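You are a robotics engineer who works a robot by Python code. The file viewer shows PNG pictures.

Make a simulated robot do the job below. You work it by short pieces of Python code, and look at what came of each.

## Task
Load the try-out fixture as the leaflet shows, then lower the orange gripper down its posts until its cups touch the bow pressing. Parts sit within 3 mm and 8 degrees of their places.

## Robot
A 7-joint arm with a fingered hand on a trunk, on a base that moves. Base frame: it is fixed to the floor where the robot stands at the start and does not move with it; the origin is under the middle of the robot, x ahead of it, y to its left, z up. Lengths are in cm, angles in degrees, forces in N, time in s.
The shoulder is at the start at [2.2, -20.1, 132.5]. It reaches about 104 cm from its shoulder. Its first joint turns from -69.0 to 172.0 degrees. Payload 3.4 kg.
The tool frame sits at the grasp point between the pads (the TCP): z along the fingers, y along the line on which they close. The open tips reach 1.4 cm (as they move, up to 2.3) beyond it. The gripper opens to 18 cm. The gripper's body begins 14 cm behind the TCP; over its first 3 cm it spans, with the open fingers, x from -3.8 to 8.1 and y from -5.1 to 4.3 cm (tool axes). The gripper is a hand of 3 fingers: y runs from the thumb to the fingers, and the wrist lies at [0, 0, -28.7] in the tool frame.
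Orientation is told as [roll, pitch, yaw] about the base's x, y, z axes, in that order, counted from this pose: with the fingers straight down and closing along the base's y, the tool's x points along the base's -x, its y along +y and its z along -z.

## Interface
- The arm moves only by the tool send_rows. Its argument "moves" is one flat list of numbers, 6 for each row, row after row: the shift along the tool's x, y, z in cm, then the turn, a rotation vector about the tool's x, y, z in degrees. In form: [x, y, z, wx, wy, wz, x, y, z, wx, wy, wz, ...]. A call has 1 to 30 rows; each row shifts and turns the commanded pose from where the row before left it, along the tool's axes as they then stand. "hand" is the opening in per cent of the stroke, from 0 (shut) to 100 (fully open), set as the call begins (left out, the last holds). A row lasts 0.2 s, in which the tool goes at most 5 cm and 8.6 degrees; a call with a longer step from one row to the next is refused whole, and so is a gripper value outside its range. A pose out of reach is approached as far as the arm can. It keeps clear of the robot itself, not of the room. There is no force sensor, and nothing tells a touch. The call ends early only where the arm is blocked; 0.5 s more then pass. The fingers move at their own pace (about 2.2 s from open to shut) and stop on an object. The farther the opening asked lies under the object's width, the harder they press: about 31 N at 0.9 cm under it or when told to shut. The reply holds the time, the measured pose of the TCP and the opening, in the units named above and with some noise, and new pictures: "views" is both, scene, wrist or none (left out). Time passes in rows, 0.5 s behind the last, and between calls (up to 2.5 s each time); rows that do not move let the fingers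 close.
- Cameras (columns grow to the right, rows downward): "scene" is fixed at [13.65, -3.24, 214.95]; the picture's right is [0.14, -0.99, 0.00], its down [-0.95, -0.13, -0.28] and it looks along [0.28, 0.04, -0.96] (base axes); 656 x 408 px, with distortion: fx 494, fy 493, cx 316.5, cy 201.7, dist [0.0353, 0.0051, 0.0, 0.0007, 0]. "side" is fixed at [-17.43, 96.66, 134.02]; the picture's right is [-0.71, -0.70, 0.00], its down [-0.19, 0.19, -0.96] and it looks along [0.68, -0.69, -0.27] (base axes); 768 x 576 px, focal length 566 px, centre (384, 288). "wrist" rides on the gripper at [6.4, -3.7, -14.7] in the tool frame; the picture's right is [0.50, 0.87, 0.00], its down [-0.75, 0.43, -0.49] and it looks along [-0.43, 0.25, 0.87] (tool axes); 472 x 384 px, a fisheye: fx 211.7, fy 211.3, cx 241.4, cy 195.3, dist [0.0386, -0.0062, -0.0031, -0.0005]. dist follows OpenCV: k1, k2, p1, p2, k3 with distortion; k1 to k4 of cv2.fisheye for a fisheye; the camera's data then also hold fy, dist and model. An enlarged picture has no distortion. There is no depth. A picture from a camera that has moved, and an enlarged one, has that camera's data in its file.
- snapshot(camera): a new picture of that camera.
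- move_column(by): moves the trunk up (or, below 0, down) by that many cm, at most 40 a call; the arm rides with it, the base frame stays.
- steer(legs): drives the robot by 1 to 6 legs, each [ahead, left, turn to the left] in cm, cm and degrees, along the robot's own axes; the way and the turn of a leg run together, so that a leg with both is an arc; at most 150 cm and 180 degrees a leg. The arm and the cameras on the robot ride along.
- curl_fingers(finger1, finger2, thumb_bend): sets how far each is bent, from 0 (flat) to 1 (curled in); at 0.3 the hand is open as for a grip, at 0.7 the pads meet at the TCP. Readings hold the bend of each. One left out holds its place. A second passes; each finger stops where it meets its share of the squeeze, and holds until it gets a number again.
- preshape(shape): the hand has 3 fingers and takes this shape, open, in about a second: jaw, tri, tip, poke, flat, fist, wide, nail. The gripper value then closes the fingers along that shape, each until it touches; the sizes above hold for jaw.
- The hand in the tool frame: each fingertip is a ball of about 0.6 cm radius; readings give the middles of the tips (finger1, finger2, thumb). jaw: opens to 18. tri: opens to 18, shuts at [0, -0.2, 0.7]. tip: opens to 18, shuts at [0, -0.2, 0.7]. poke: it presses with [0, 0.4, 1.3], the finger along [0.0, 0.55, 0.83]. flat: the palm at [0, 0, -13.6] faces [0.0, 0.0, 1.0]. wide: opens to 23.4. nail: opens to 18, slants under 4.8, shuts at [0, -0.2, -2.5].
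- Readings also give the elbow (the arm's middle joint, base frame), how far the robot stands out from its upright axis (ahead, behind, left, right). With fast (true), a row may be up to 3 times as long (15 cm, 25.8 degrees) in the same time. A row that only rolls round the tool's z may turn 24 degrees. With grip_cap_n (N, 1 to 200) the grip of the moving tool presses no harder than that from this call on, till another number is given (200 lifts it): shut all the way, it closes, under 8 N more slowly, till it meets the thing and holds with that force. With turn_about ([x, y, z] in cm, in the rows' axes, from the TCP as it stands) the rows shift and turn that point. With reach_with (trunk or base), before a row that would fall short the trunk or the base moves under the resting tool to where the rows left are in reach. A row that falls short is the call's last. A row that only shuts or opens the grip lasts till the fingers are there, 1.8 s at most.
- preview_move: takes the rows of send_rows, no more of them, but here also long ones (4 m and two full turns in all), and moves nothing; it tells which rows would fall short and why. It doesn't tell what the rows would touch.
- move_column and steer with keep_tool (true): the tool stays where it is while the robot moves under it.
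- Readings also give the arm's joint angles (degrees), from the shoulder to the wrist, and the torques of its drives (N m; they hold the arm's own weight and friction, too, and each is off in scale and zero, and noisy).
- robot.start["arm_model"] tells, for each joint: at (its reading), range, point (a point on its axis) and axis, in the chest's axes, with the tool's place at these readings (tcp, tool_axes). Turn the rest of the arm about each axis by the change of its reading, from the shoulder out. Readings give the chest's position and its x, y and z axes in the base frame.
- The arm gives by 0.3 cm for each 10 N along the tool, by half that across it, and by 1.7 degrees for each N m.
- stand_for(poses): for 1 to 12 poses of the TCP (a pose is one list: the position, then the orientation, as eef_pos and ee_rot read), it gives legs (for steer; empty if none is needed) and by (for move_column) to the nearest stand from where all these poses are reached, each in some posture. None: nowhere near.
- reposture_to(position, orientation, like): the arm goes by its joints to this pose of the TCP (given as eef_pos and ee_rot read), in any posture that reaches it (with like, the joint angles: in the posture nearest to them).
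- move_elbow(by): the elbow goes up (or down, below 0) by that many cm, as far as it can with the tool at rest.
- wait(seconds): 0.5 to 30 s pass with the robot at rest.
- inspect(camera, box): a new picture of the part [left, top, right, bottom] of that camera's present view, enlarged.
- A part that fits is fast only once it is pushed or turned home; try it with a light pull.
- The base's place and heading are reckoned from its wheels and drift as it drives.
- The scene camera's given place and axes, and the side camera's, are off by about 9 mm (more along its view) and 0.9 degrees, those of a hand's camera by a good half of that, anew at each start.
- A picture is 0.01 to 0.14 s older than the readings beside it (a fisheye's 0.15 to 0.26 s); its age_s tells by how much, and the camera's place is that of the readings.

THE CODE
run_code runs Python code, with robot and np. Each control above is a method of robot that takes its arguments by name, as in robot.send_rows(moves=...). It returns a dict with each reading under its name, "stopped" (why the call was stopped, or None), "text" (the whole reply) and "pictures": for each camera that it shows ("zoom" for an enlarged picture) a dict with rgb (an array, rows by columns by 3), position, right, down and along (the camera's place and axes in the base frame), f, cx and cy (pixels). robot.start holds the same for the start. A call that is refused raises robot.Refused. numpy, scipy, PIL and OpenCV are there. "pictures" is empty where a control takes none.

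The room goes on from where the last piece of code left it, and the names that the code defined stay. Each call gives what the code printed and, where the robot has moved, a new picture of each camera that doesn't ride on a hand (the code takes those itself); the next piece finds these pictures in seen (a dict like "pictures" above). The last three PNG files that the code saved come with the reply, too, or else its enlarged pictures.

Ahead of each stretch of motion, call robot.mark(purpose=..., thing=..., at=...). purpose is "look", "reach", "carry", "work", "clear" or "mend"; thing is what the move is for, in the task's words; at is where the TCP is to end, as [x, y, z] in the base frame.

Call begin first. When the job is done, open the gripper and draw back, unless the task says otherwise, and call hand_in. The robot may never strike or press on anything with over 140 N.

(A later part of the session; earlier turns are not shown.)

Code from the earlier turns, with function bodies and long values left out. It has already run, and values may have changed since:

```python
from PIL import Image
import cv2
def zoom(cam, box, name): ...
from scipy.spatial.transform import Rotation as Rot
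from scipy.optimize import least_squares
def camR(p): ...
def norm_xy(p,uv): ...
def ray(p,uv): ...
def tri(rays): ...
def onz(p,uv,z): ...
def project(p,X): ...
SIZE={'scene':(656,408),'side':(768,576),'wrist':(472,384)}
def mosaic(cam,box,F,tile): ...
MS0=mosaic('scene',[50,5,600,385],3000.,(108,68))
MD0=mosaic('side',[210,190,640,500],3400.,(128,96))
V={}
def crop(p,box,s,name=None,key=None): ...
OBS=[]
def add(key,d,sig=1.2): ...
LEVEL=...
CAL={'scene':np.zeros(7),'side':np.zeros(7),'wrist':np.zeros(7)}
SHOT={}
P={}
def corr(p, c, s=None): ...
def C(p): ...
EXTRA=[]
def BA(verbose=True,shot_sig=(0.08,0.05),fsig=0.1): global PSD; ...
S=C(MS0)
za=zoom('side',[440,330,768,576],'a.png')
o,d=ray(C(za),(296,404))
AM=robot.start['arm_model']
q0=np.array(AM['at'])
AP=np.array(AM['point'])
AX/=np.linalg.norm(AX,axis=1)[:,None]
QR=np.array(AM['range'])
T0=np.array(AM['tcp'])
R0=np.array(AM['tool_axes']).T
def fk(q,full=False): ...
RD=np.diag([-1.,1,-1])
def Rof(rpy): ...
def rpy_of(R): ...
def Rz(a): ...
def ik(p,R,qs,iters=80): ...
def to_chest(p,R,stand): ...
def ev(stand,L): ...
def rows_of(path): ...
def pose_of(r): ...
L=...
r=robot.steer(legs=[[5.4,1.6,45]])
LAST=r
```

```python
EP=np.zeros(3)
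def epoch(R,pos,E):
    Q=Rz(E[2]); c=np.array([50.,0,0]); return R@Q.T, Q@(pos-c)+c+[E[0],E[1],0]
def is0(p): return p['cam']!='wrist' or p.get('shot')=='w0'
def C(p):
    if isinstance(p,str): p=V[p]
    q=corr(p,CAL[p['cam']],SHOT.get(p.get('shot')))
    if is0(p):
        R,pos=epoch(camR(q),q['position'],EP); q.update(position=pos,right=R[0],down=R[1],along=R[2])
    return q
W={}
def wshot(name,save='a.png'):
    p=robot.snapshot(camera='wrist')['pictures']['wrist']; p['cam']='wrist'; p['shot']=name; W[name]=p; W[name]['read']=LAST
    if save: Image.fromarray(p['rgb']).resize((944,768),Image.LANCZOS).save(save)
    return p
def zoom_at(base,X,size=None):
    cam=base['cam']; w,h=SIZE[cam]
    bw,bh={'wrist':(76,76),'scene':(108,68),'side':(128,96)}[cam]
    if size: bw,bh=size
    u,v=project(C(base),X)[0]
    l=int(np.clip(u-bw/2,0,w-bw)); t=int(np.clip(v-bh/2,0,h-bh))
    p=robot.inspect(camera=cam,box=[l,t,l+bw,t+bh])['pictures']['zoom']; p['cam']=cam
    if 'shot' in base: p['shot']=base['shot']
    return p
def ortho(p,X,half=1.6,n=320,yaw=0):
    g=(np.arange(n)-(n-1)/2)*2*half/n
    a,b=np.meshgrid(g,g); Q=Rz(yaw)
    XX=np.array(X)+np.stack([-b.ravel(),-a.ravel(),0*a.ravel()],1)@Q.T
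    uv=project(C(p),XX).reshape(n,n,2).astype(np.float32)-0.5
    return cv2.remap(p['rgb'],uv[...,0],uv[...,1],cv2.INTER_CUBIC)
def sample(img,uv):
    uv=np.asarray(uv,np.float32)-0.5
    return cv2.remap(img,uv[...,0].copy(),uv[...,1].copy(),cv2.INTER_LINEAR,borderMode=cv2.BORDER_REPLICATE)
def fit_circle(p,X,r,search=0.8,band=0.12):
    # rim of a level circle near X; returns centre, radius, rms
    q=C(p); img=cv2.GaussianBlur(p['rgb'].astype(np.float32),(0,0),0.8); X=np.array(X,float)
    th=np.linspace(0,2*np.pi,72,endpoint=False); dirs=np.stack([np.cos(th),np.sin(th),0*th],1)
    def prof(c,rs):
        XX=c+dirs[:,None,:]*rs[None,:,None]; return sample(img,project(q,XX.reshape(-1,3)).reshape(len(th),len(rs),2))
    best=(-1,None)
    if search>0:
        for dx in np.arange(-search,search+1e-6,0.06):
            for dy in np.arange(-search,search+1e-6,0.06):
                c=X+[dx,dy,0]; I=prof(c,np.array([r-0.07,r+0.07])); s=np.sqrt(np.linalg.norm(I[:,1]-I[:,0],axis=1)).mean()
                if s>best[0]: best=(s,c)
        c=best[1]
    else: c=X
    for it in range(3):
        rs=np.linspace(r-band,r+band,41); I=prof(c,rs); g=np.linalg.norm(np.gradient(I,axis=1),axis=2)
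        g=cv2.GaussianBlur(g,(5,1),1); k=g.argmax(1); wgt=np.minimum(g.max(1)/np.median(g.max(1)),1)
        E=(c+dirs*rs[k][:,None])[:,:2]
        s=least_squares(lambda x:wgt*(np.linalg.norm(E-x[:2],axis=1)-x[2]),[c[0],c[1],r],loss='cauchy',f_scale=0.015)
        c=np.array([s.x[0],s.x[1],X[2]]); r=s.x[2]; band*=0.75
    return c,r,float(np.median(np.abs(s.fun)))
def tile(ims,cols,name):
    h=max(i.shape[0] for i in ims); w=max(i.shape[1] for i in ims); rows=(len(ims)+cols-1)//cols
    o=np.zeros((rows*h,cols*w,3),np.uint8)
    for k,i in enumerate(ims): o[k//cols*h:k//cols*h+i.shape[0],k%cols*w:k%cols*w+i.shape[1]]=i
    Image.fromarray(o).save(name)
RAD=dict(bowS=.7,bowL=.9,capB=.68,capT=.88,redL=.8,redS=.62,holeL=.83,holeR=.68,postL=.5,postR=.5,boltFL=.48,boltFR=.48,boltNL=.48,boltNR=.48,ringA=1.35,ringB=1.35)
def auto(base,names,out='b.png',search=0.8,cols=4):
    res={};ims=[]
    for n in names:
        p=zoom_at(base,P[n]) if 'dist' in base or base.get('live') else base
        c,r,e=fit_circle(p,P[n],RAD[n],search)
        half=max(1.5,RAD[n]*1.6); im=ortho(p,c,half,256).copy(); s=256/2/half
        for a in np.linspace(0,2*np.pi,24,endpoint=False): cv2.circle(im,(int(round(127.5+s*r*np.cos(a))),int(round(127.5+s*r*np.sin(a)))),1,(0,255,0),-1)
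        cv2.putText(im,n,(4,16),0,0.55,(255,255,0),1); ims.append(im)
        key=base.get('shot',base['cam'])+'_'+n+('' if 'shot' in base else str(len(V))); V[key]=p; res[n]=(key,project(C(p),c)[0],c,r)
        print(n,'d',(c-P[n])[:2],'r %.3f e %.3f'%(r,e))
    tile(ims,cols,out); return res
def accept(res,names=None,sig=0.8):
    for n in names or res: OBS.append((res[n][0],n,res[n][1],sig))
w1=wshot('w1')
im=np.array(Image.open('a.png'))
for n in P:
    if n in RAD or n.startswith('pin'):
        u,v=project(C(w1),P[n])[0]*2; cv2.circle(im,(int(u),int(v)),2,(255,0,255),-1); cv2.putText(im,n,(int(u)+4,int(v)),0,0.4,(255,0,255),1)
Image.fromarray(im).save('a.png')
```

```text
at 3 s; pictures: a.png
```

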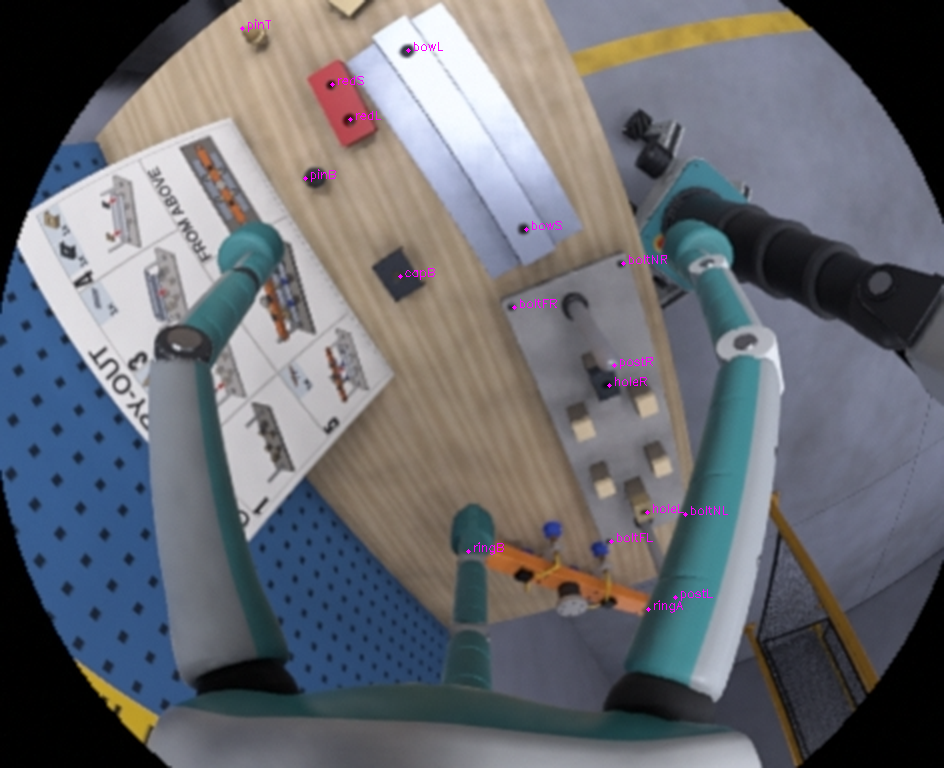

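```python
r0=auto(MS0,['bowS','bowL','capB','capT','redL','redS','holeL','holeR','postL','postR','boltFL','boltFR','boltNL','boltNR','ringA','ringB'],'a.png',search=0)
r1=auto(w1,['bowS','bowL','capB','redL','redS','holeL','holeR','postR','boltFL','boltFR','boltNR'],'b.png',search=1.0)
```

```text
bowS d [-0.021 -0.003] r 0.688 e 0.011
bowL d [-0.036  0.023] r 0.837 e 0.010
capB d [-0.025 -0.042] r 0.666 e 0.015
capT d [-0.022  0.009] r 0.869 e 0.010
redL d [-0.045  0.023] r 0.794 e 0.008
redS d [-0.033 -0.029] r 0.648 e 0.006
holeL d [-0.032 -0.068] r 0.733 e 0.006
holeR d [-0.103  0.011] r 0.610 e 0.015
postL d [0.044 0.09 ] r 0.489 e 0.015
postR d [-0.032 -0.023] r 0.440 e 0.011
boltFL d [-0.049 -0.033] r 0.538 e 0.014
boltFR d [-0.042  0.014] r 0.528 e 0.012
boltNL d [-0.042 -0.022] r 0.529 e 0.014
boltNR d [-0.042 -0.011] r 0.519 e 0.018
ringA d [-0.032  0.076] r 1.321 e 0.004
ringB d [0.034 0.023] r 1.319 e 0.004
bowS d [0.26  0.001] r 0.689 e 0.009
bowL d [ 0.173 -0.008] r 0.865 e 0.009
capB d [ 0.277 -0.159] r 0.664 e 0.014
redL d [ 0.157 -0.037] r 0.803 e 0.013
redS d [ 0.119 -0.082] r 0.626 e 0.011
holeL d [ 0.481 -0.234] r 0.710 e 0.015
holeR d [ 0.364 -0.086] r 0.548 e 0.010
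postR d [ 0.294 -0.045] r 0.484 e 0.004
boltFL d [ 0.52  -0.235] r 0.557 e 0.024
boltFR d [ 0.322 -0.091] r 0.523 e 0.015
boltNR d [ 0.338 -0.056] r 0.527 e 0.021
at 3 s; pictures: a.png, b.png
```

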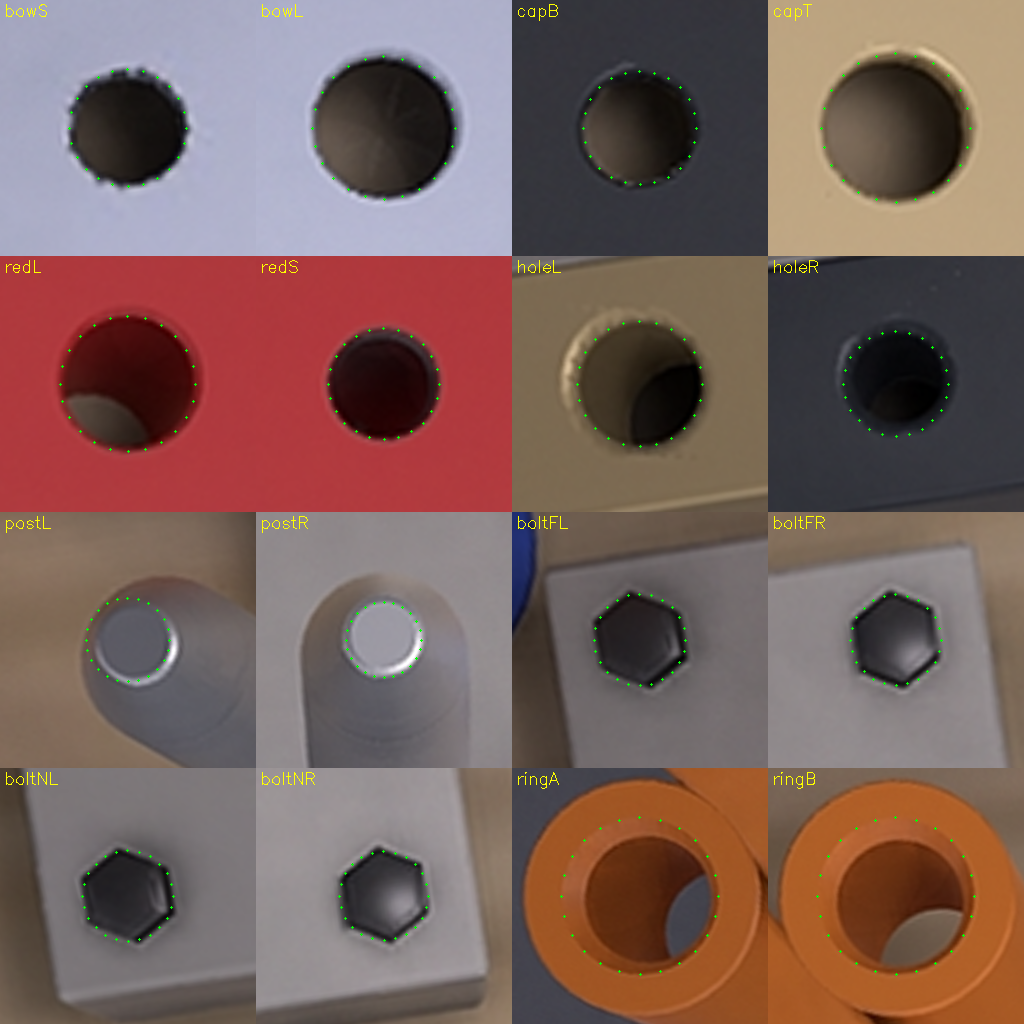

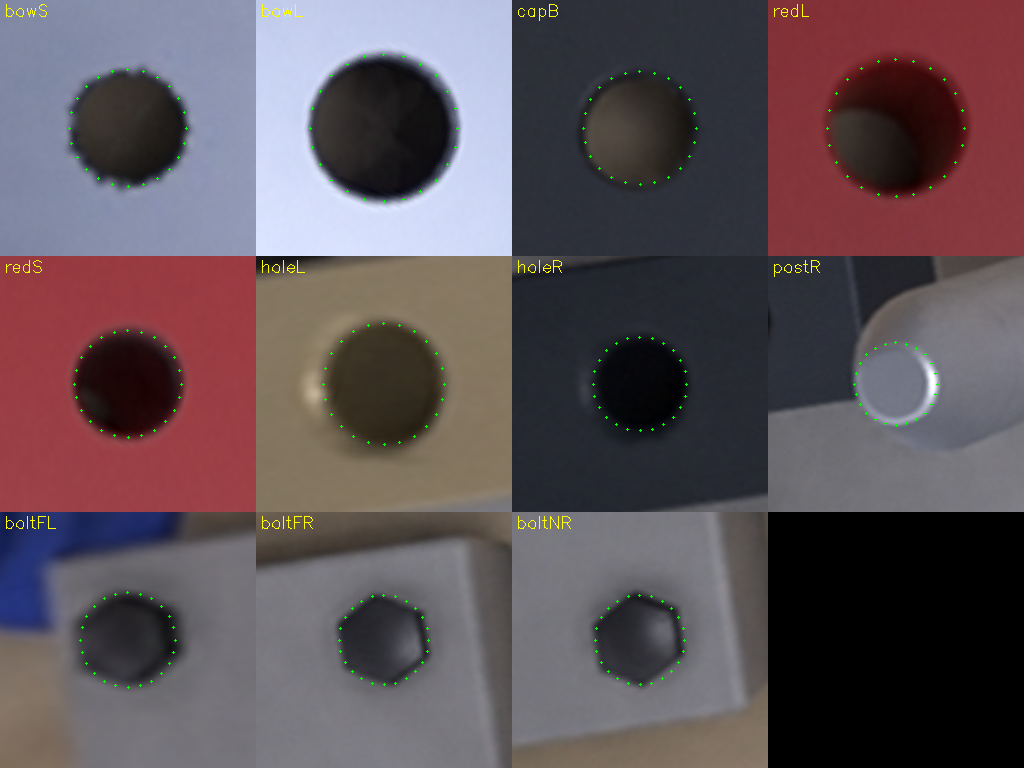

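```python
DZ=dict(bowS=-.03,bowL=-.03,capB=-.06,capT=-.05,redL=-.03,redS=-.03,holeL=-.08,holeR=-.08,postL=-.02,postR=-.02,boltFL=-.12,boltFR=-.12,boltNL=-.12,boltNR=-.12,ringA=0,ringB=0)
def accept(res,names=None,sig=0.8):
    for n in names or res:
        key,uv,c,r=res[n]
        uv=project(C(key),c)[0] if False else uv
        OBS.append((key,n+'_a',uv,sig))
        if n+'_a' not in P:
            P[n+'_a']=P[n]+[0,0,DZ[n]]
            EXTRA.append(lambda g,n=n:(g(n+'_a')-g(n)-[0,0,DZ[n]])/[0.015,0.015,0.04])
def BA(verbose=True,shot_sig=(0.07,0.04),fsig=0.1):
    global EP,PSD
    names=sorted({o[1] for o in OBS if sum(1 for q in OBS if q[1]==o[1])>=2 or any(o[1] in g for g in LEVEL) or o[1] in P})
    obs=[o for o in OBS if o[1] in names]
    shots=sorted({V[o[0]]['shot'] for o in obs if 'shot' in V[o[0]]})
    for n in names:
        if n not in P:
            rs=[ray(C(o[0]),o[2]) for o in obs if o[1]==n]
            if len(rs)>1: P[n]=tri(rs)[0]
    cams=['scene','side','wrist']
    x0=np.concatenate([CAL[c] for c in cams]+[EP]+[SHOT.get(s,np.zeros(6)) for s in shots]+[P[n] for n in names])
    ns=24+6*len(shots); idx={n:i for i,n in enumerate(names)}
    gk=lambda k:(V[k]['cam'],V[k].get('shot',''))
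    grp={}
    for k in sorted({gk(o[0]) for o in obs}):
        oo=[o for o in obs if gk(o[0])==k]; p=V[oo[0][0]]
        grp[k]=(np.array([idx[o[1]] for o in oo]),np.array([norm_xy(V[o[0]],o[2]) for o in oo]),np.array([o[3]/V[o[0]]['f'] for o in oo]),camR(p),np.array(p['position'],float),is0(p))
    pri=np.array([.55,.55,.55,.5,.5,.9,fsig]*2+[.32,.32,.32,.3,.3,.5,fsig]+[.4,.4,.5])
    def res(x,parts=False):
        X=x[ns:].reshape(-1,3); out=[]; d={}
        for k in grp:
            ii,nn,sg,R,pos,z=grp[k]; c=x[7*cams.index(k[0]):][:7]
            pos=pos+R.T@c[3:6]; R=Rot.from_rotvec(np.radians(c[:3])).as_matrix()@R
            if k[1]:
                s=x[24+6*shots.index(k[1]):][:6]; pos=pos+s[3:]; R=R@Rot.from_rotvec(np.radians(s[:3])).as_matrix()
            if z: R,pos=epoch(R,pos,x[21:24])
            cc=(X[ii]-pos)@R.T; e=(cc[:,:2]/cc[:,2:]*(1+c[6]/100)-nn)/sg[:,None]; d[k]=e
            out.append(e.ravel())
        if parts: return d
        out.append(x[:24]/pri)
        out.append((x[24:ns].reshape(-1,6)/np.array([shot_sig[0]]*3+[shot_sig[1]]*3)).ravel())
        for g in LEVEL:
            z=np.array([X[idx[n],2] for n in g if n in idx])
            if len(z)>1: out.append((z-z.mean())/0.02)
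        for fn in EXTRA: out.append(np.atleast_1d(fn(lambda n:X[idx[n]])))
        return np.concatenate(out)
    sol=least_squares(res,x0,method='trf',x_scale='jac',max_nfev=12); x=sol.x
    cov=np.linalg.inv(sol.jac.T@sol.jac); sd=np.sqrt(np.diag(cov))
    for i,c in enumerate(cams): CAL[c]=x[7*i:7*i+7].copy()
    EP=x[21:24].copy()
    for i,s in enumerate(shots): SHOT[s]=x[24+6*i:30+6*i].copy()
    PSD={}
    for n in names: P[n]=x[ns+3*idx[n]:][:3].copy(); PSD[n]=sd[ns+3*idx[n]:][:3]
    print('chi2 %.1f'%(2*sol.cost),'dof',len(sol.fun)-len(x),'EP',EP)
    for i,c in enumerate(cams): print(c,CAL[c],'+-',sd[7*i:7*i+6])
    for s in shots: print(s,SHOT[s])
    d=res(x,True)
    for k in grp:
        for j,i in enumerate(grp[k][0]):
            if np.abs(d[k][j]).max()>2.2: print('  big',k,names[i],d[k][j])
    if verbose:
        for n in (names if verbose is True else verbose): print(n,P[n],PSD[n])
accept(r0,[n for n in r0 if n not in('postL',)],0.7)
accept(r1,['bowS','bowL','capB','redL','redS','postR','boltFR','boltNR'],0.8)
accept(r1,['holeL','holeR','boltFL'],1.2)
BA(['pinT','pinB','holeL','holeR','postL','postR','bowS','bowL','flNL'])
```

```text
chi2 42.9 dof 162 EP [ 0.237  0.016 -0.23 ]
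scene [-0.135  0.111  0.098 -0.28   0.013  0.343  0.006] +- [0.125 0.123 0.176 0.314 0.293 0.498]
side [ 0.301  0.03  -0.775 -0.32   0.266  0.746  0.017] +- [0.065 0.181 0.094 0.395 0.348 0.601]
wrist [-0.036 -0.094  0.322  0.    -0.007 -0.497 -0.003] +- [0.091 0.158 0.166 0.269 0.253 0.345]
w0 [ 0.022  0.001 -0.009  0.    -0.002 -0.004]
w1 [-0.013 -0.013 -0.007 -0.002 -0.     0.006]
pinT [ 73.844 -46.749  90.946] [0.389 0.388 0.4  ]
pinB [ 72.14  -26.024  91.052] [0.357 0.339 0.394]
holeL [41.184 32.189 93.697] [0.299 0.311 0.374]
holeR [44.91   7.397 93.698] [0.274 0.274 0.374]
postL [ 39.832  41.1   104.93 ] [0.307 0.331 0.349]
postR [ 46.269  -1.532 104.933] [0.264 0.268 0.349]
bowS [ 50.294 -12.481  87.771] [0.285 0.284 0.391]
bowL [ 57.25  -36.545  87.765] [0.321 0.336 0.392]
flNL [ 42.821 -10.522  85.581] [0.274 0.278 0.398]
at 3 s; pictures: none, as the robot has not moved
```

```python
CMD=[np.array(LAST['eef_pos'],float),Rof(LAST['ee_rot'])]; YAW=LAST['ee_rot'][2]
def plan(wps,vmax=4.5,wmax=8.0,blend=6.0,acc=1.6,end=0.6):
    # wps: [x,y,z,yaw]; smooth rows from the commanded pose
    k=vmax/wmax
    pts=[np.r_[CMD[0],YAW*k]]+[np.r_[w[:3],w[3]*k] for w in map(np.array,wps)]
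    dense=[pts[0]]
    for i in range(1,len(pts)-1):
        a,b,c=pts[i-1:i+2]; la,lc=np.linalg.norm(a-b),np.linalg.norm(c-b)
        bl=wps[i-1][4] if len(wps[i-1])>4 else blend
        A=b+(a-b)/la*min(bl,la*.5); Cc=b+(c-b)/lc*min(bl,lc*.5)
        for t in np.linspace(0,1,15): dense.append((1-t)**2*A+2*t*(1-t)*b+t*t*Cc)
    dense.append(pts[-1]); dense=np.array(dense)
    dd=np.diff(dense,axis=0); s=np.r_[0,np.cumsum(np.maximum(np.linalg.norm(dd[:,:3],axis=1),np.abs(dd[:,3]))+1e-9)]
    for n in range(1,200):
        i=np.arange(n); st=np.minimum(vmax,np.minimum(acc*(i+0.6),end+acc*0.7*(n-1-i)))
        if st.sum()>=s[-1]: break
    ss=np.cumsum(st)/st.sum()*s[-1]
    Q=np.stack([np.interp(ss,s,dense[:,j]) for j in range(4)],1)
    return [(q[:3],q[3]/k) for q in Q]
def show(r):
    print({k:r[k] for k in ('stopped','time','eef_pos','ee_rot','width','bend','fingertips','joint angles','joint torques','elbow','robot x, y, heading','trunk travel left (down, up)')})
TILT=np.zeros(2)
def go(wps,hand=None,cap=None,tail=0,**kw):
    global CMD,YAW,LAST
    pl=plan(wps,**kw) if wps else []
    path=[tuple(CMD)]+[(p,Rot.from_rotvec(np.radians([TILT[0],TILT[1],0])).as_matrix()@Rof([0,0,y])) for p,y in pl]
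    path+= [path[-1]]*tail
    rows=rows_of(path); i=0
    while i<len(rows):
        a=dict(moves=rows[i:i+180])
        if hand is not None and i==0: a['hand']=hand
        if cap is not None and i==0: a['grip_cap_n']=cap
        r=robot.send_rows(**a); LAST=r; i+=180
        if r['stopped']: print('STOPPED',r['text']); break
    CMD=list(path[-1]); 
    if pl: YAW=pl[-1][1]
    print('rows',len(rows)//6,'cmd',CMD[0],round(YAW,2),'err',np.array(r['eef_pos'])-CMD[0]); show(r); return r
robot.mark(purpose='reach',thing='tan locating pin',at=[73.85,-46.75,89.8])
r=go([[73.0,-45.5,104,44.3],[73.85,-46.75,95.8,44.3]],hand=26)
w2=wshot('w2')
```

```text
rows 15 cmd [ 73.85 -46.75  95.8 ] 44.3 err [-0.02  0.19 -0.08]
{'stopped': None, 'time': 6.9, 'eef_pos': [73.83, -46.56, 95.72], 'ee_rot': [0.0, 0.0, 44.3], 'width': 4.62, 'bend': [0.6, 0.6, 0.6], 'fingertips': [[2.39, 1.52, 0.73], [-2.52, 1.52, 0.72], [0.03, -2.94, 0.73]], 'joint angles': [66.7, 109.6, -96.2, 58.0, -67.3, 70.2, 34.1], 'joint torques': [-1.93, 12.04, 8.52, -1.75, 0.84, -0.09, 0.21], 'elbow': [39.18, -42.53, 135.87], 'robot x, y, heading': [4.43, 3.59, 44.2], 'trunk travel left (down, up)': [-43.1, 11.1]}
at 7 s; pictures: scene, side, a.png
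```

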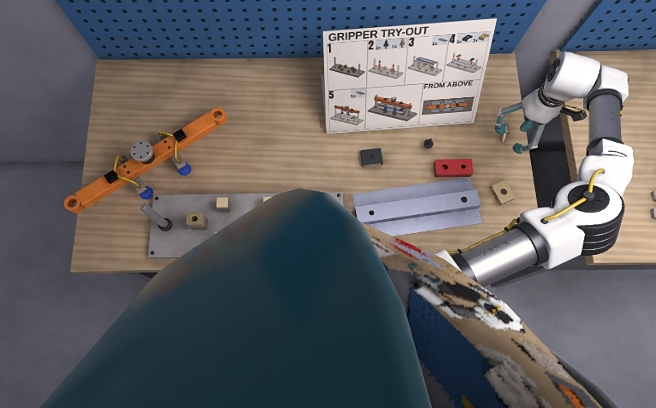

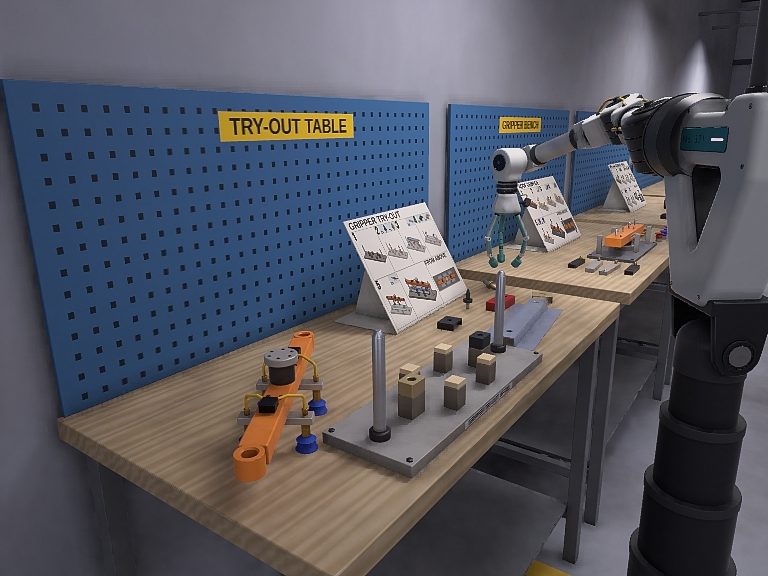

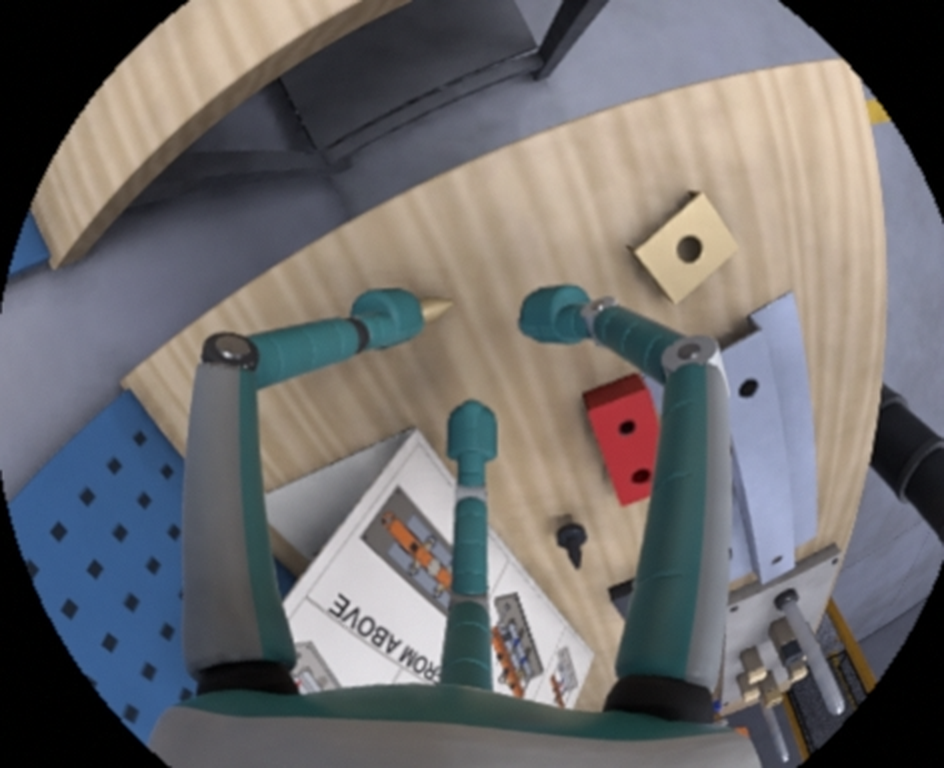

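```python
za=zoom('scene',[470,95,560,175],'a.png'); zb=zoom('side',[450,215,560,315],'b.png'); zc=zoom('wrist',[160,110,310,240],'c.png')
```

```text
a.png (412, 656, 3) {'position': array([ 13.65,  -3.24, 214.95]), 'right': array([ 0.135, -0.991,  0.   ]), 'down': array([-0.95 , -0.129, -0.284]), 'along': array([ 0.281,  0.038, -0.959]), 'f': 2549.5, 'cx': -688.2, 'cy': 548.4, 'age_s': 0.105}
b.png (576, 768, 3) {'position': array([-17.43,  96.66, 134.02]), 'right': array([-0.711, -0.703,  0.   ]), 'down': array([-0.187,  0.189, -0.964]), 'along': array([ 0.678, -0.685, -0.265]), 'f': 3262.8, 'cx': -313.0, 'cy': 420.5, 'age_s': 0.065}
c.png (472, 472, 3) {'position': array([ 71.93, -53.73, 110.43]), 'right': array([-0.962,  0.274,  0.002]), 'down': array([0.24 , 0.837, 0.491]), 'along': array([ 0.133,  0.473, -0.871]), 'f': 607.6, 'cx': 257.5, 'cy': 303.0, 'age_s': 0.203}
at 7 s; pictures: a.png, b.png, c.png
```

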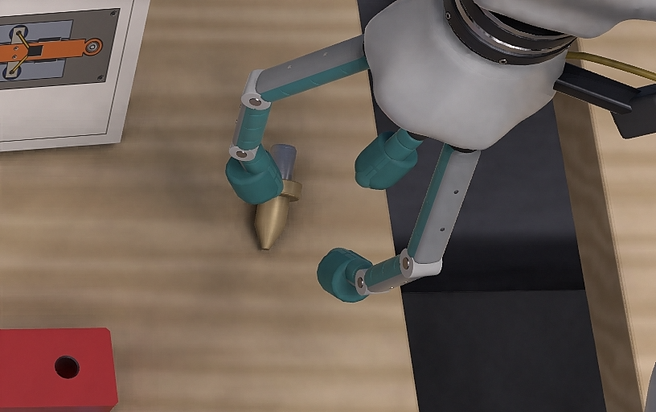

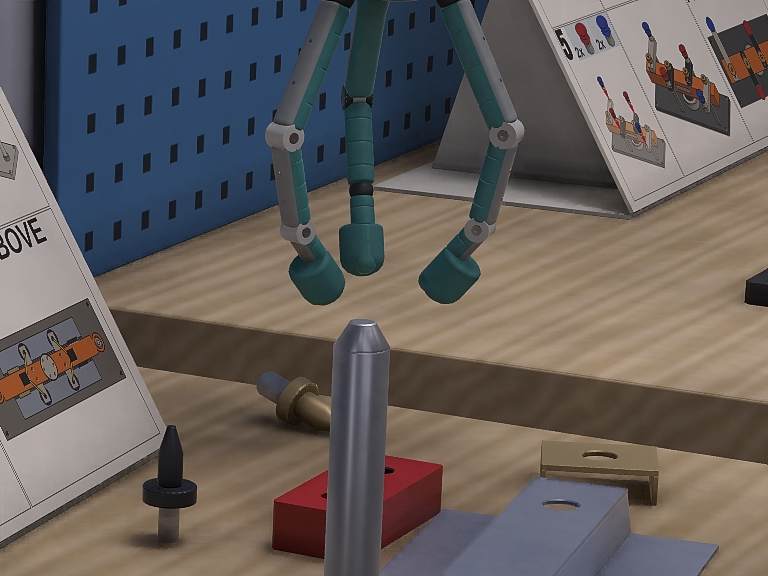

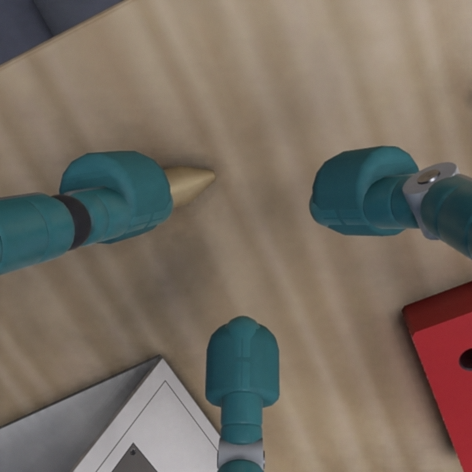

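```python
def tips_world(r):
    p,R=pose_of(r); return p+np.array(r['fingertips'])@R.T
def draw_ball(im,q,X,rad,col=(255,0,0)):
    d=X-q['position']; d/=np.linalg.norm(d); a=np.cross(d,[0,0,1.]); a/=np.linalg.norm(a); b=np.cross(d,a)
    t=np.linspace(0,2*np.pi,40)[:,None]
    uv=project(q,X+rad*(np.cos(t)*a+np.sin(t)*b))-0.5
    cv2.polylines(im,[np.round(uv*16).astype(np.int32)],True,col,1,cv2.LINE_AA,4)
def zm(cam,box,s=1.5,shot=None):
    p=robot.inspect(camera=cam,box=box)['pictures']['zoom']; p['cam']=cam
    if shot: p['shot']=shot
    h,w=p['rgb'].shape[:2]
    return crop(p,[0,0,w,h],s)
H2={}
H2['side']=zm('side',[476,238,540,296],1.4); H2['scene']=zm('scene',[490,108,550,158],1.6); H2['wrist']=zm('wrist',[170,125,305,245],2,'w2')
for k,f in zip(H2,'abc'):
    q=C(H2[k]); im=H2[k]['rgb'].copy()
    for X in tips_world(LAST): draw_ball(im,q,X,0.6)
    draw_ball(im,q,P['pinT'],0.15,(255,255,0)); draw_ball(im,q,P['pinT']-[0,0,5.5],0.15,(255,255,0))
    Image.fromarray(im).save(f+'.png')
print(tips_world(LAST))
```

```text
[[ 71.058 -47.141  94.99 ]
 [ 74.572 -43.712  95.   ]
 [ 75.862 -48.685  94.99 ]]
at 7 s; pictures: a.png, b.png, c.png
```

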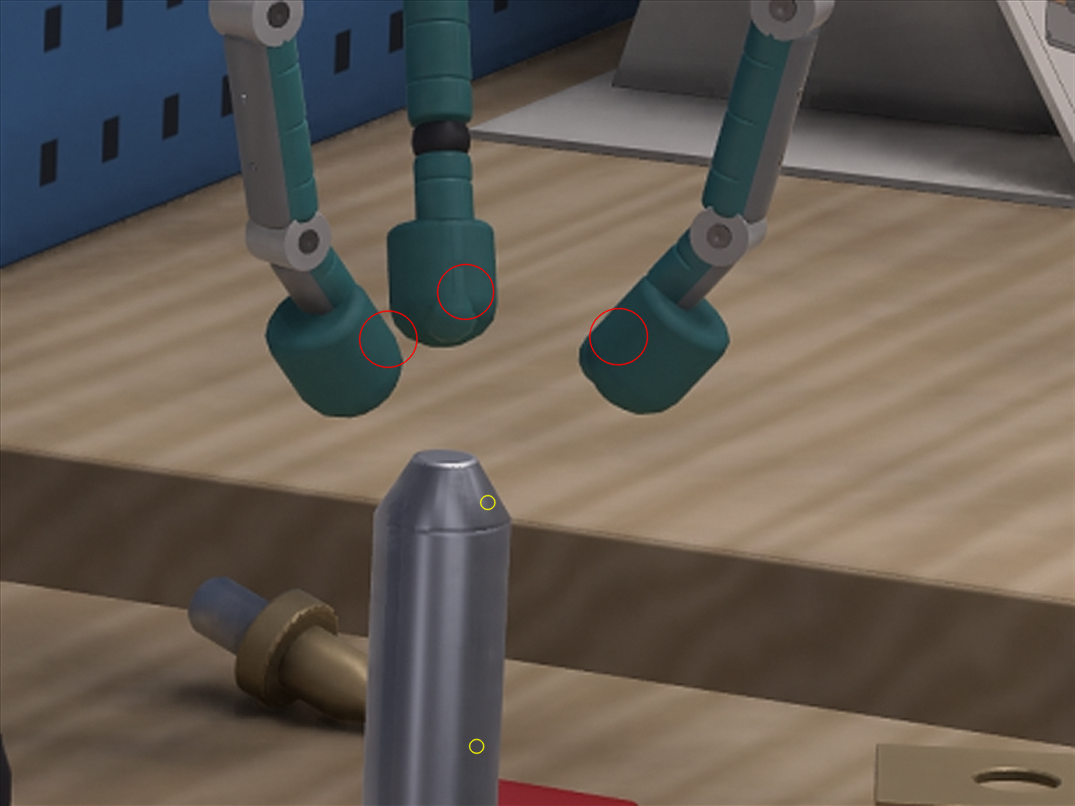

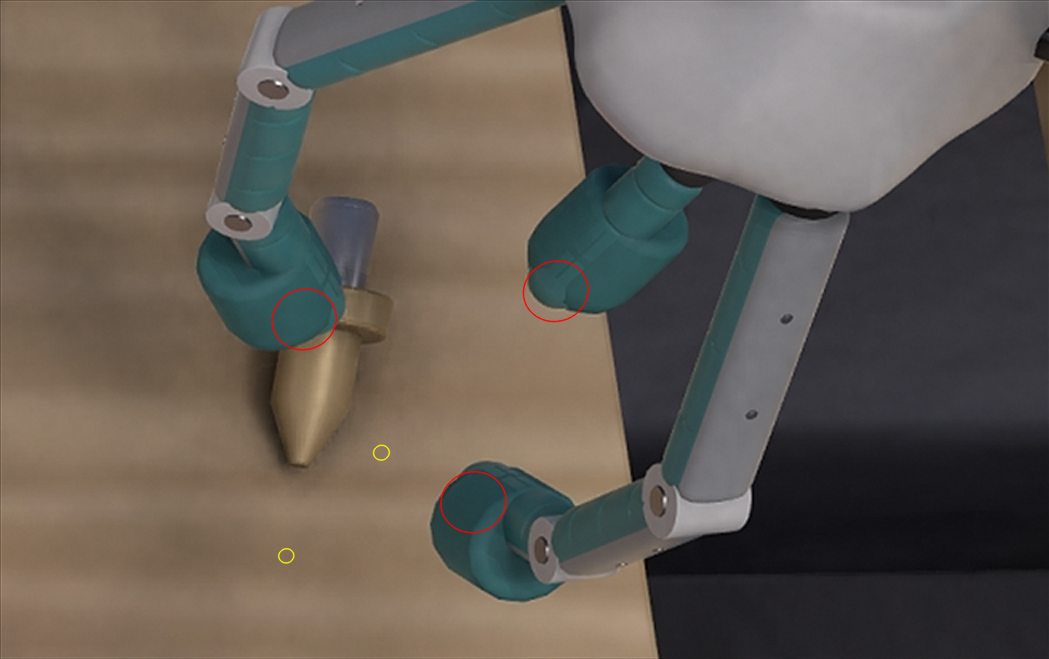

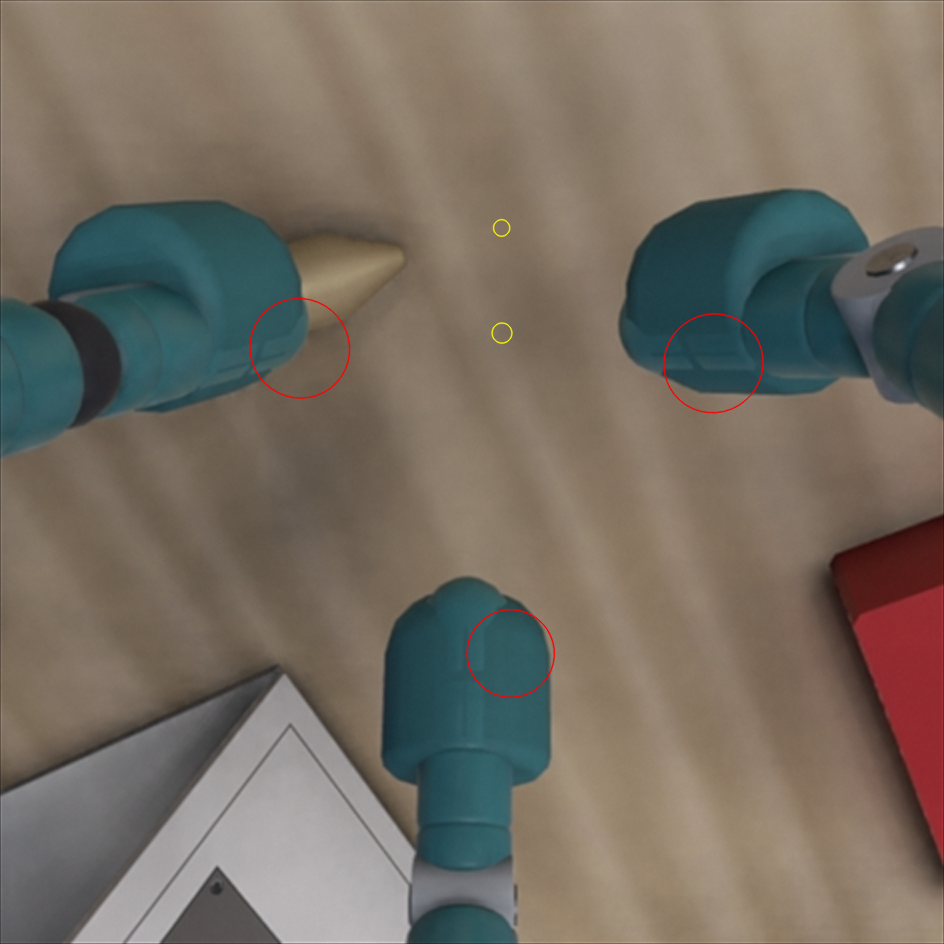

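```python
def rewarp(src,dst):
    s=dst['f']/src['f']; M=np.array([[s,0,dst['cx']-s*src['cx']+0.5*s-0.5],[0,s,dst['cy']-s*src['cy']+0.5*s-0.5]])
    h,w=dst['rgb'].shape[:2]; return cv2.warpAffine(src['rgb'],M,(w,h),flags=cv2.INTER_CUBIC)
def cmp(cam,box,ref):
    p=robot.inspect(camera=cam,box=box)['pictures']['zoom']; o=rewarp(ref,p)
    d=np.clip(np.abs(p['rgb'].astype(int)-o)*4,0,255).astype(np.uint8); return [o,p['rgb'],d]
a=cmp('scene',[408,125,478,180],MS0); b=cmp('scene',[440,160,530,220],MS0)
tile([cv2.resize(i,None,fx=.7,fy=.7) for i in a+b],3,'a.png')
c=cmp('side',[430,275,500,335],MD0); tile([cv2.resize(i,None,fx=.6,fy=.6) for i in c],3,'b.png')
u,v=project(C(w1),P['pinT'])[0]
Image.fromarray(w1['rgb'][0:50,100:160]).resize((720,600),Image.BICUBIC).save('c.png')
print(LAST['text'])
```

```text
time: 6.9
eef_pos: [73.83, -46.56, 95.72]
ee_rot: [0.0, 0.0, 44.3]
width: 4.62
shape: jaw
bend: [0.6, 0.6, 0.6]
fingertips: [[2.39, 1.52, 0.73], [-2.52, 1.52, 0.72], [0.03, -2.94, 0.73]]
joint angles: [66.7, 109.6, -96.2, 58.0, -67.3, 70.2, 34.1]
joint torques: [-1.93, 12.04, 8.52, -1.75, 0.84, -0.09, 0.21]
elbow: [39.18, -42.53, 135.87]
joints allow a turn about the tool's z of: [140.0, -200.0]
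trunk travel left (down, up): [-43.1, 11.1]
robot x, y, heading: [4.43, 3.59, 44.2]
stands out: [28.8, 27.9, 26.8, 93.6]
chest position: [5.13, 2.92, 132.15]
chest axes: [[0.7173, 0.6967, -0.0082], [-0.6967, 0.7173, 0.0076], [0.0112, 0.0002, 0.9999]]
at 7 s; pictures: a.png, b.png, c.png
```

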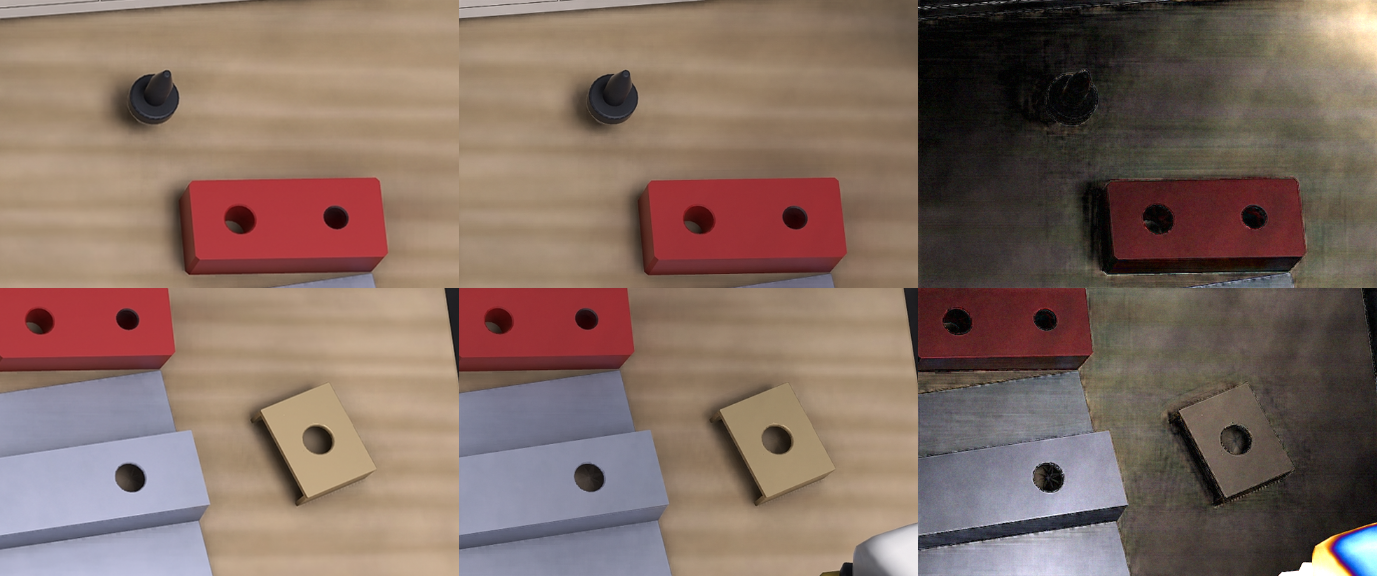

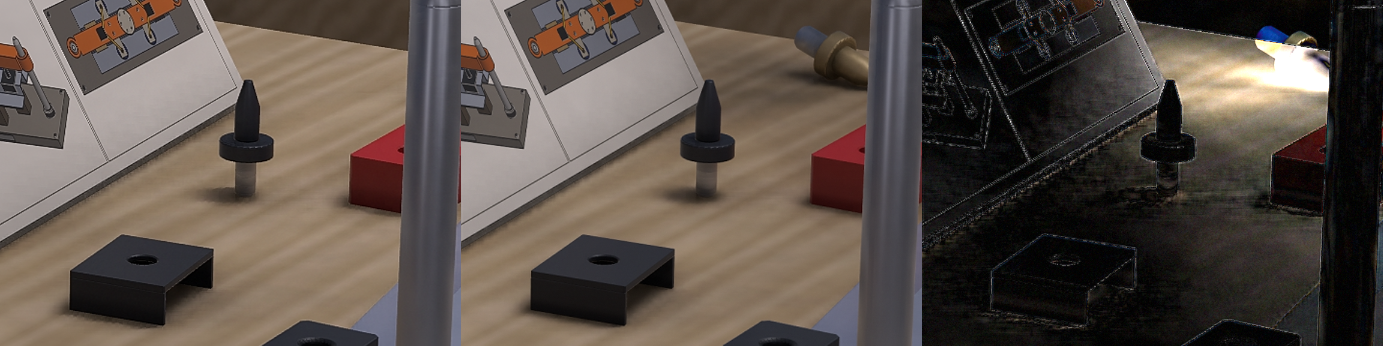

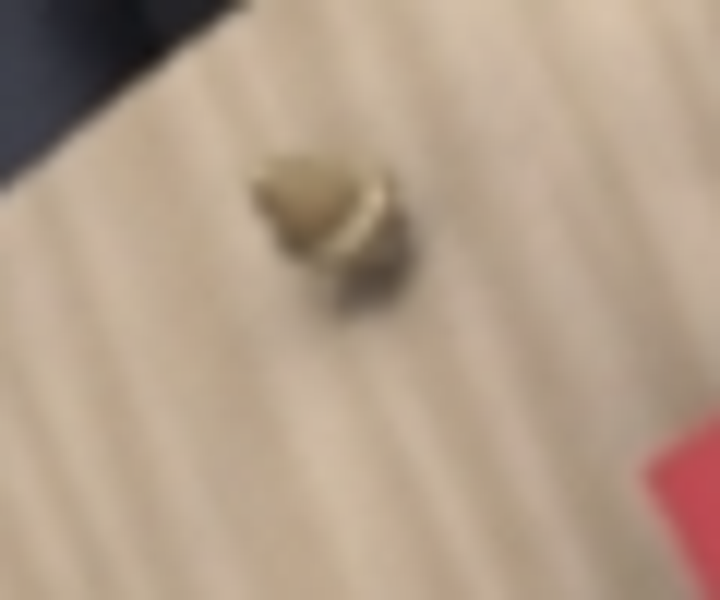

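```python
def teal(rgb):
    a=cv2.GaussianBlur(rgb.astype(np.float32),(0,0),1.2); R_,G_,B_=a[...,0],a[...,1],a[...,2]
    return ((G_-R_)/(G_+R_+1)>0.2)&((B_-G_)/(G_+B_+1)<0.13)
def unit(v): return v/np.linalg.norm(v)
def padframe(B,ang,tau):
    rad=np.array([np.cos(np.radians(ang)),np.sin(np.radians(ang)),0]); z=np.array([0,0,1.]); t=np.radians(tau)
    u=z*np.cos(t)-rad*np.sin(t); n=rad*np.cos(t)+z*np.sin(t); return u,n,np.cross(u,n)
def pad_sdf(X,B,ang,tau,sh):
    o,Rp,e,Lp,rr,rb,r2=sh; u,n,t=padframe(B,ang,tau); d=X-B
    a=d@u; rho=np.hypot(d@n-o,d@t)
    def rc(a,rho,r): 
        q1=a+r; q2=rho-Rp+r; return np.hypot(np.maximum(q1,0),np.maximum(q2,0))+np.minimum(np.maximum(q1,q2),0)-r
    s=np.maximum(rc(a-e,rho,rr),rc(e-Lp-a,rho,r2))
    return np.minimum(s,np.linalg.norm(d,axis=-1)-rb)
ANG=[30,150,270]
ROI={'side':[(1,[(255,310),(300,340),(375,300),(420,350),(400,430),(270,430)]),(2,[(384,225),(410,250),(480,250),(505,215),(505,355),(410,355),(392,310)]),(0,[(570,320),(630,285),(690,335),(740,310),(735,420),(570,420)])],
 'scene':[(1,[(190,250),(230,260),(305,225),(355,290),(340,360),(190,360)]),(2,[(520,170),(600,160),(640,230),(695,205),(695,325),(520,325)]),(0,[(420,450),(520,450),(510,560),(555,590),(550,610),(420,610)])],
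 'wrist':[(2,[(40,270),(40,190),(320,190),(320,380),(170,420),(170,300)]),(0,[(610,180),(880,180),(865,225),(760,300),(830,385),(820,405),(610,405)]),(1,[(370,565),(565,565),(565,790),(525,790),(520,740),(410,740),(405,790),(370,790)])]}
pT,RT=pose_of(LAST); tipsT=np.array(LAST['fingertips']); DATA=[]
for k in H2:
    m=teal(H2[k]['rgb']).astype(np.uint8); cs,_=cv2.findContours(m,cv2.RETR_LIST,cv2.CHAIN_APPROX_NONE)
    pts=np.vstack([c[:,0] for c in cs if len(c)>150])[::5].astype(float); q=C(H2[k])
    for f,poly in ROI[k]:
        ins=np.array([cv2.pointPolygonTest(np.array(poly,np.float32),tuple(p),False)>0 for p in pts])
        uv=pts[ins]+0.5; n=(uv-[q['cx'],q['cy']])/q['f']; d=np.c_[n,np.ones(len(n))]@camR(q)@RT; d/=np.linalg.norm(d,axis=1)[:,None]
        DATA.append((k,f,RT.T@(q['position']-pT),d,uv))
def resid(x,parts=False):
    sh=x[:7]; tau=x[7]; out=[]
    for k,f,o,d,uv in DATA:
        j=['side','scene','wrist'].index(k); B=tipsT[f]+x[8+3*j:11+3*j]+x[17+3*f:20+3*f]
        t0=(B-o)@d.T; ts=t0[:,None]+np.linspace(-3,3,121); X=o+d[:,None]*ts[...,None]
        out.append(pad_sdf(X,B,ANG[f],tau,sh).min(1))
    if parts: return out
    return np.r_[np.concatenate(out),x[8:14]*0.005,x[17:26]*0.6]
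x=np.r_[.55,1.15,.6,2.3,.7,.6,.25,40,0,0,.6,0,0,.6,0,-.4,.4,np.zeros(9)]
for fs in (0.2,0.05,0.02): x=least_squares(resid,x,loss='cauchy',f_scale=fs,diff_step=None).x
print('shape o,Rp,e,Lp,rr,rb,r2',x[:7],'tau',x[7]); print(x[8:17].reshape(3,3)); print(x[17:].reshape(3,3))
XF=x; SH=x[:7].copy(); rs=resid(x,True)
for k,fn in zip(H2,'abc'):
    im=H2[k]['rgb'].copy(); j=['side','scene','wrist'].index(k)
    for (kk,f,o,d,uv),e in zip(DATA,rs):
        if kk==k:
            for p,ee in zip(uv,e): cv2.circle(im,(int(p[0]),int(p[1])),1,(0,255,0) if abs(ee)<0.04 else (255,0,0),-1)
            draw_ball(im,C(H2[k]),pT+RT@(tipsT[f]+x[8+3*j:11+3*j]+x[17+3*f:20+3*f]),x[5],(255,255,0))
    Image.fromarray(im).save(fn+'.png')
```

```text
shape o,Rp,e,Lp,rr,rb,r2 [   0.746    0.047   -0.027    0.298    0.411 -288.794  -29.637] tau -5.356248760839846
[[ -35.741  163.475  -38.181]
 [  12.282   71.285 -119.287]
 [   6.536   -5.792  -15.506]]
[[-2.969  0.005 -0.002]
 [ 3.169 -0.005  0.003]
 [ 0.     5.529 -0.   ]]
at 7 s; pictures: a.png, b.png, c.png
```

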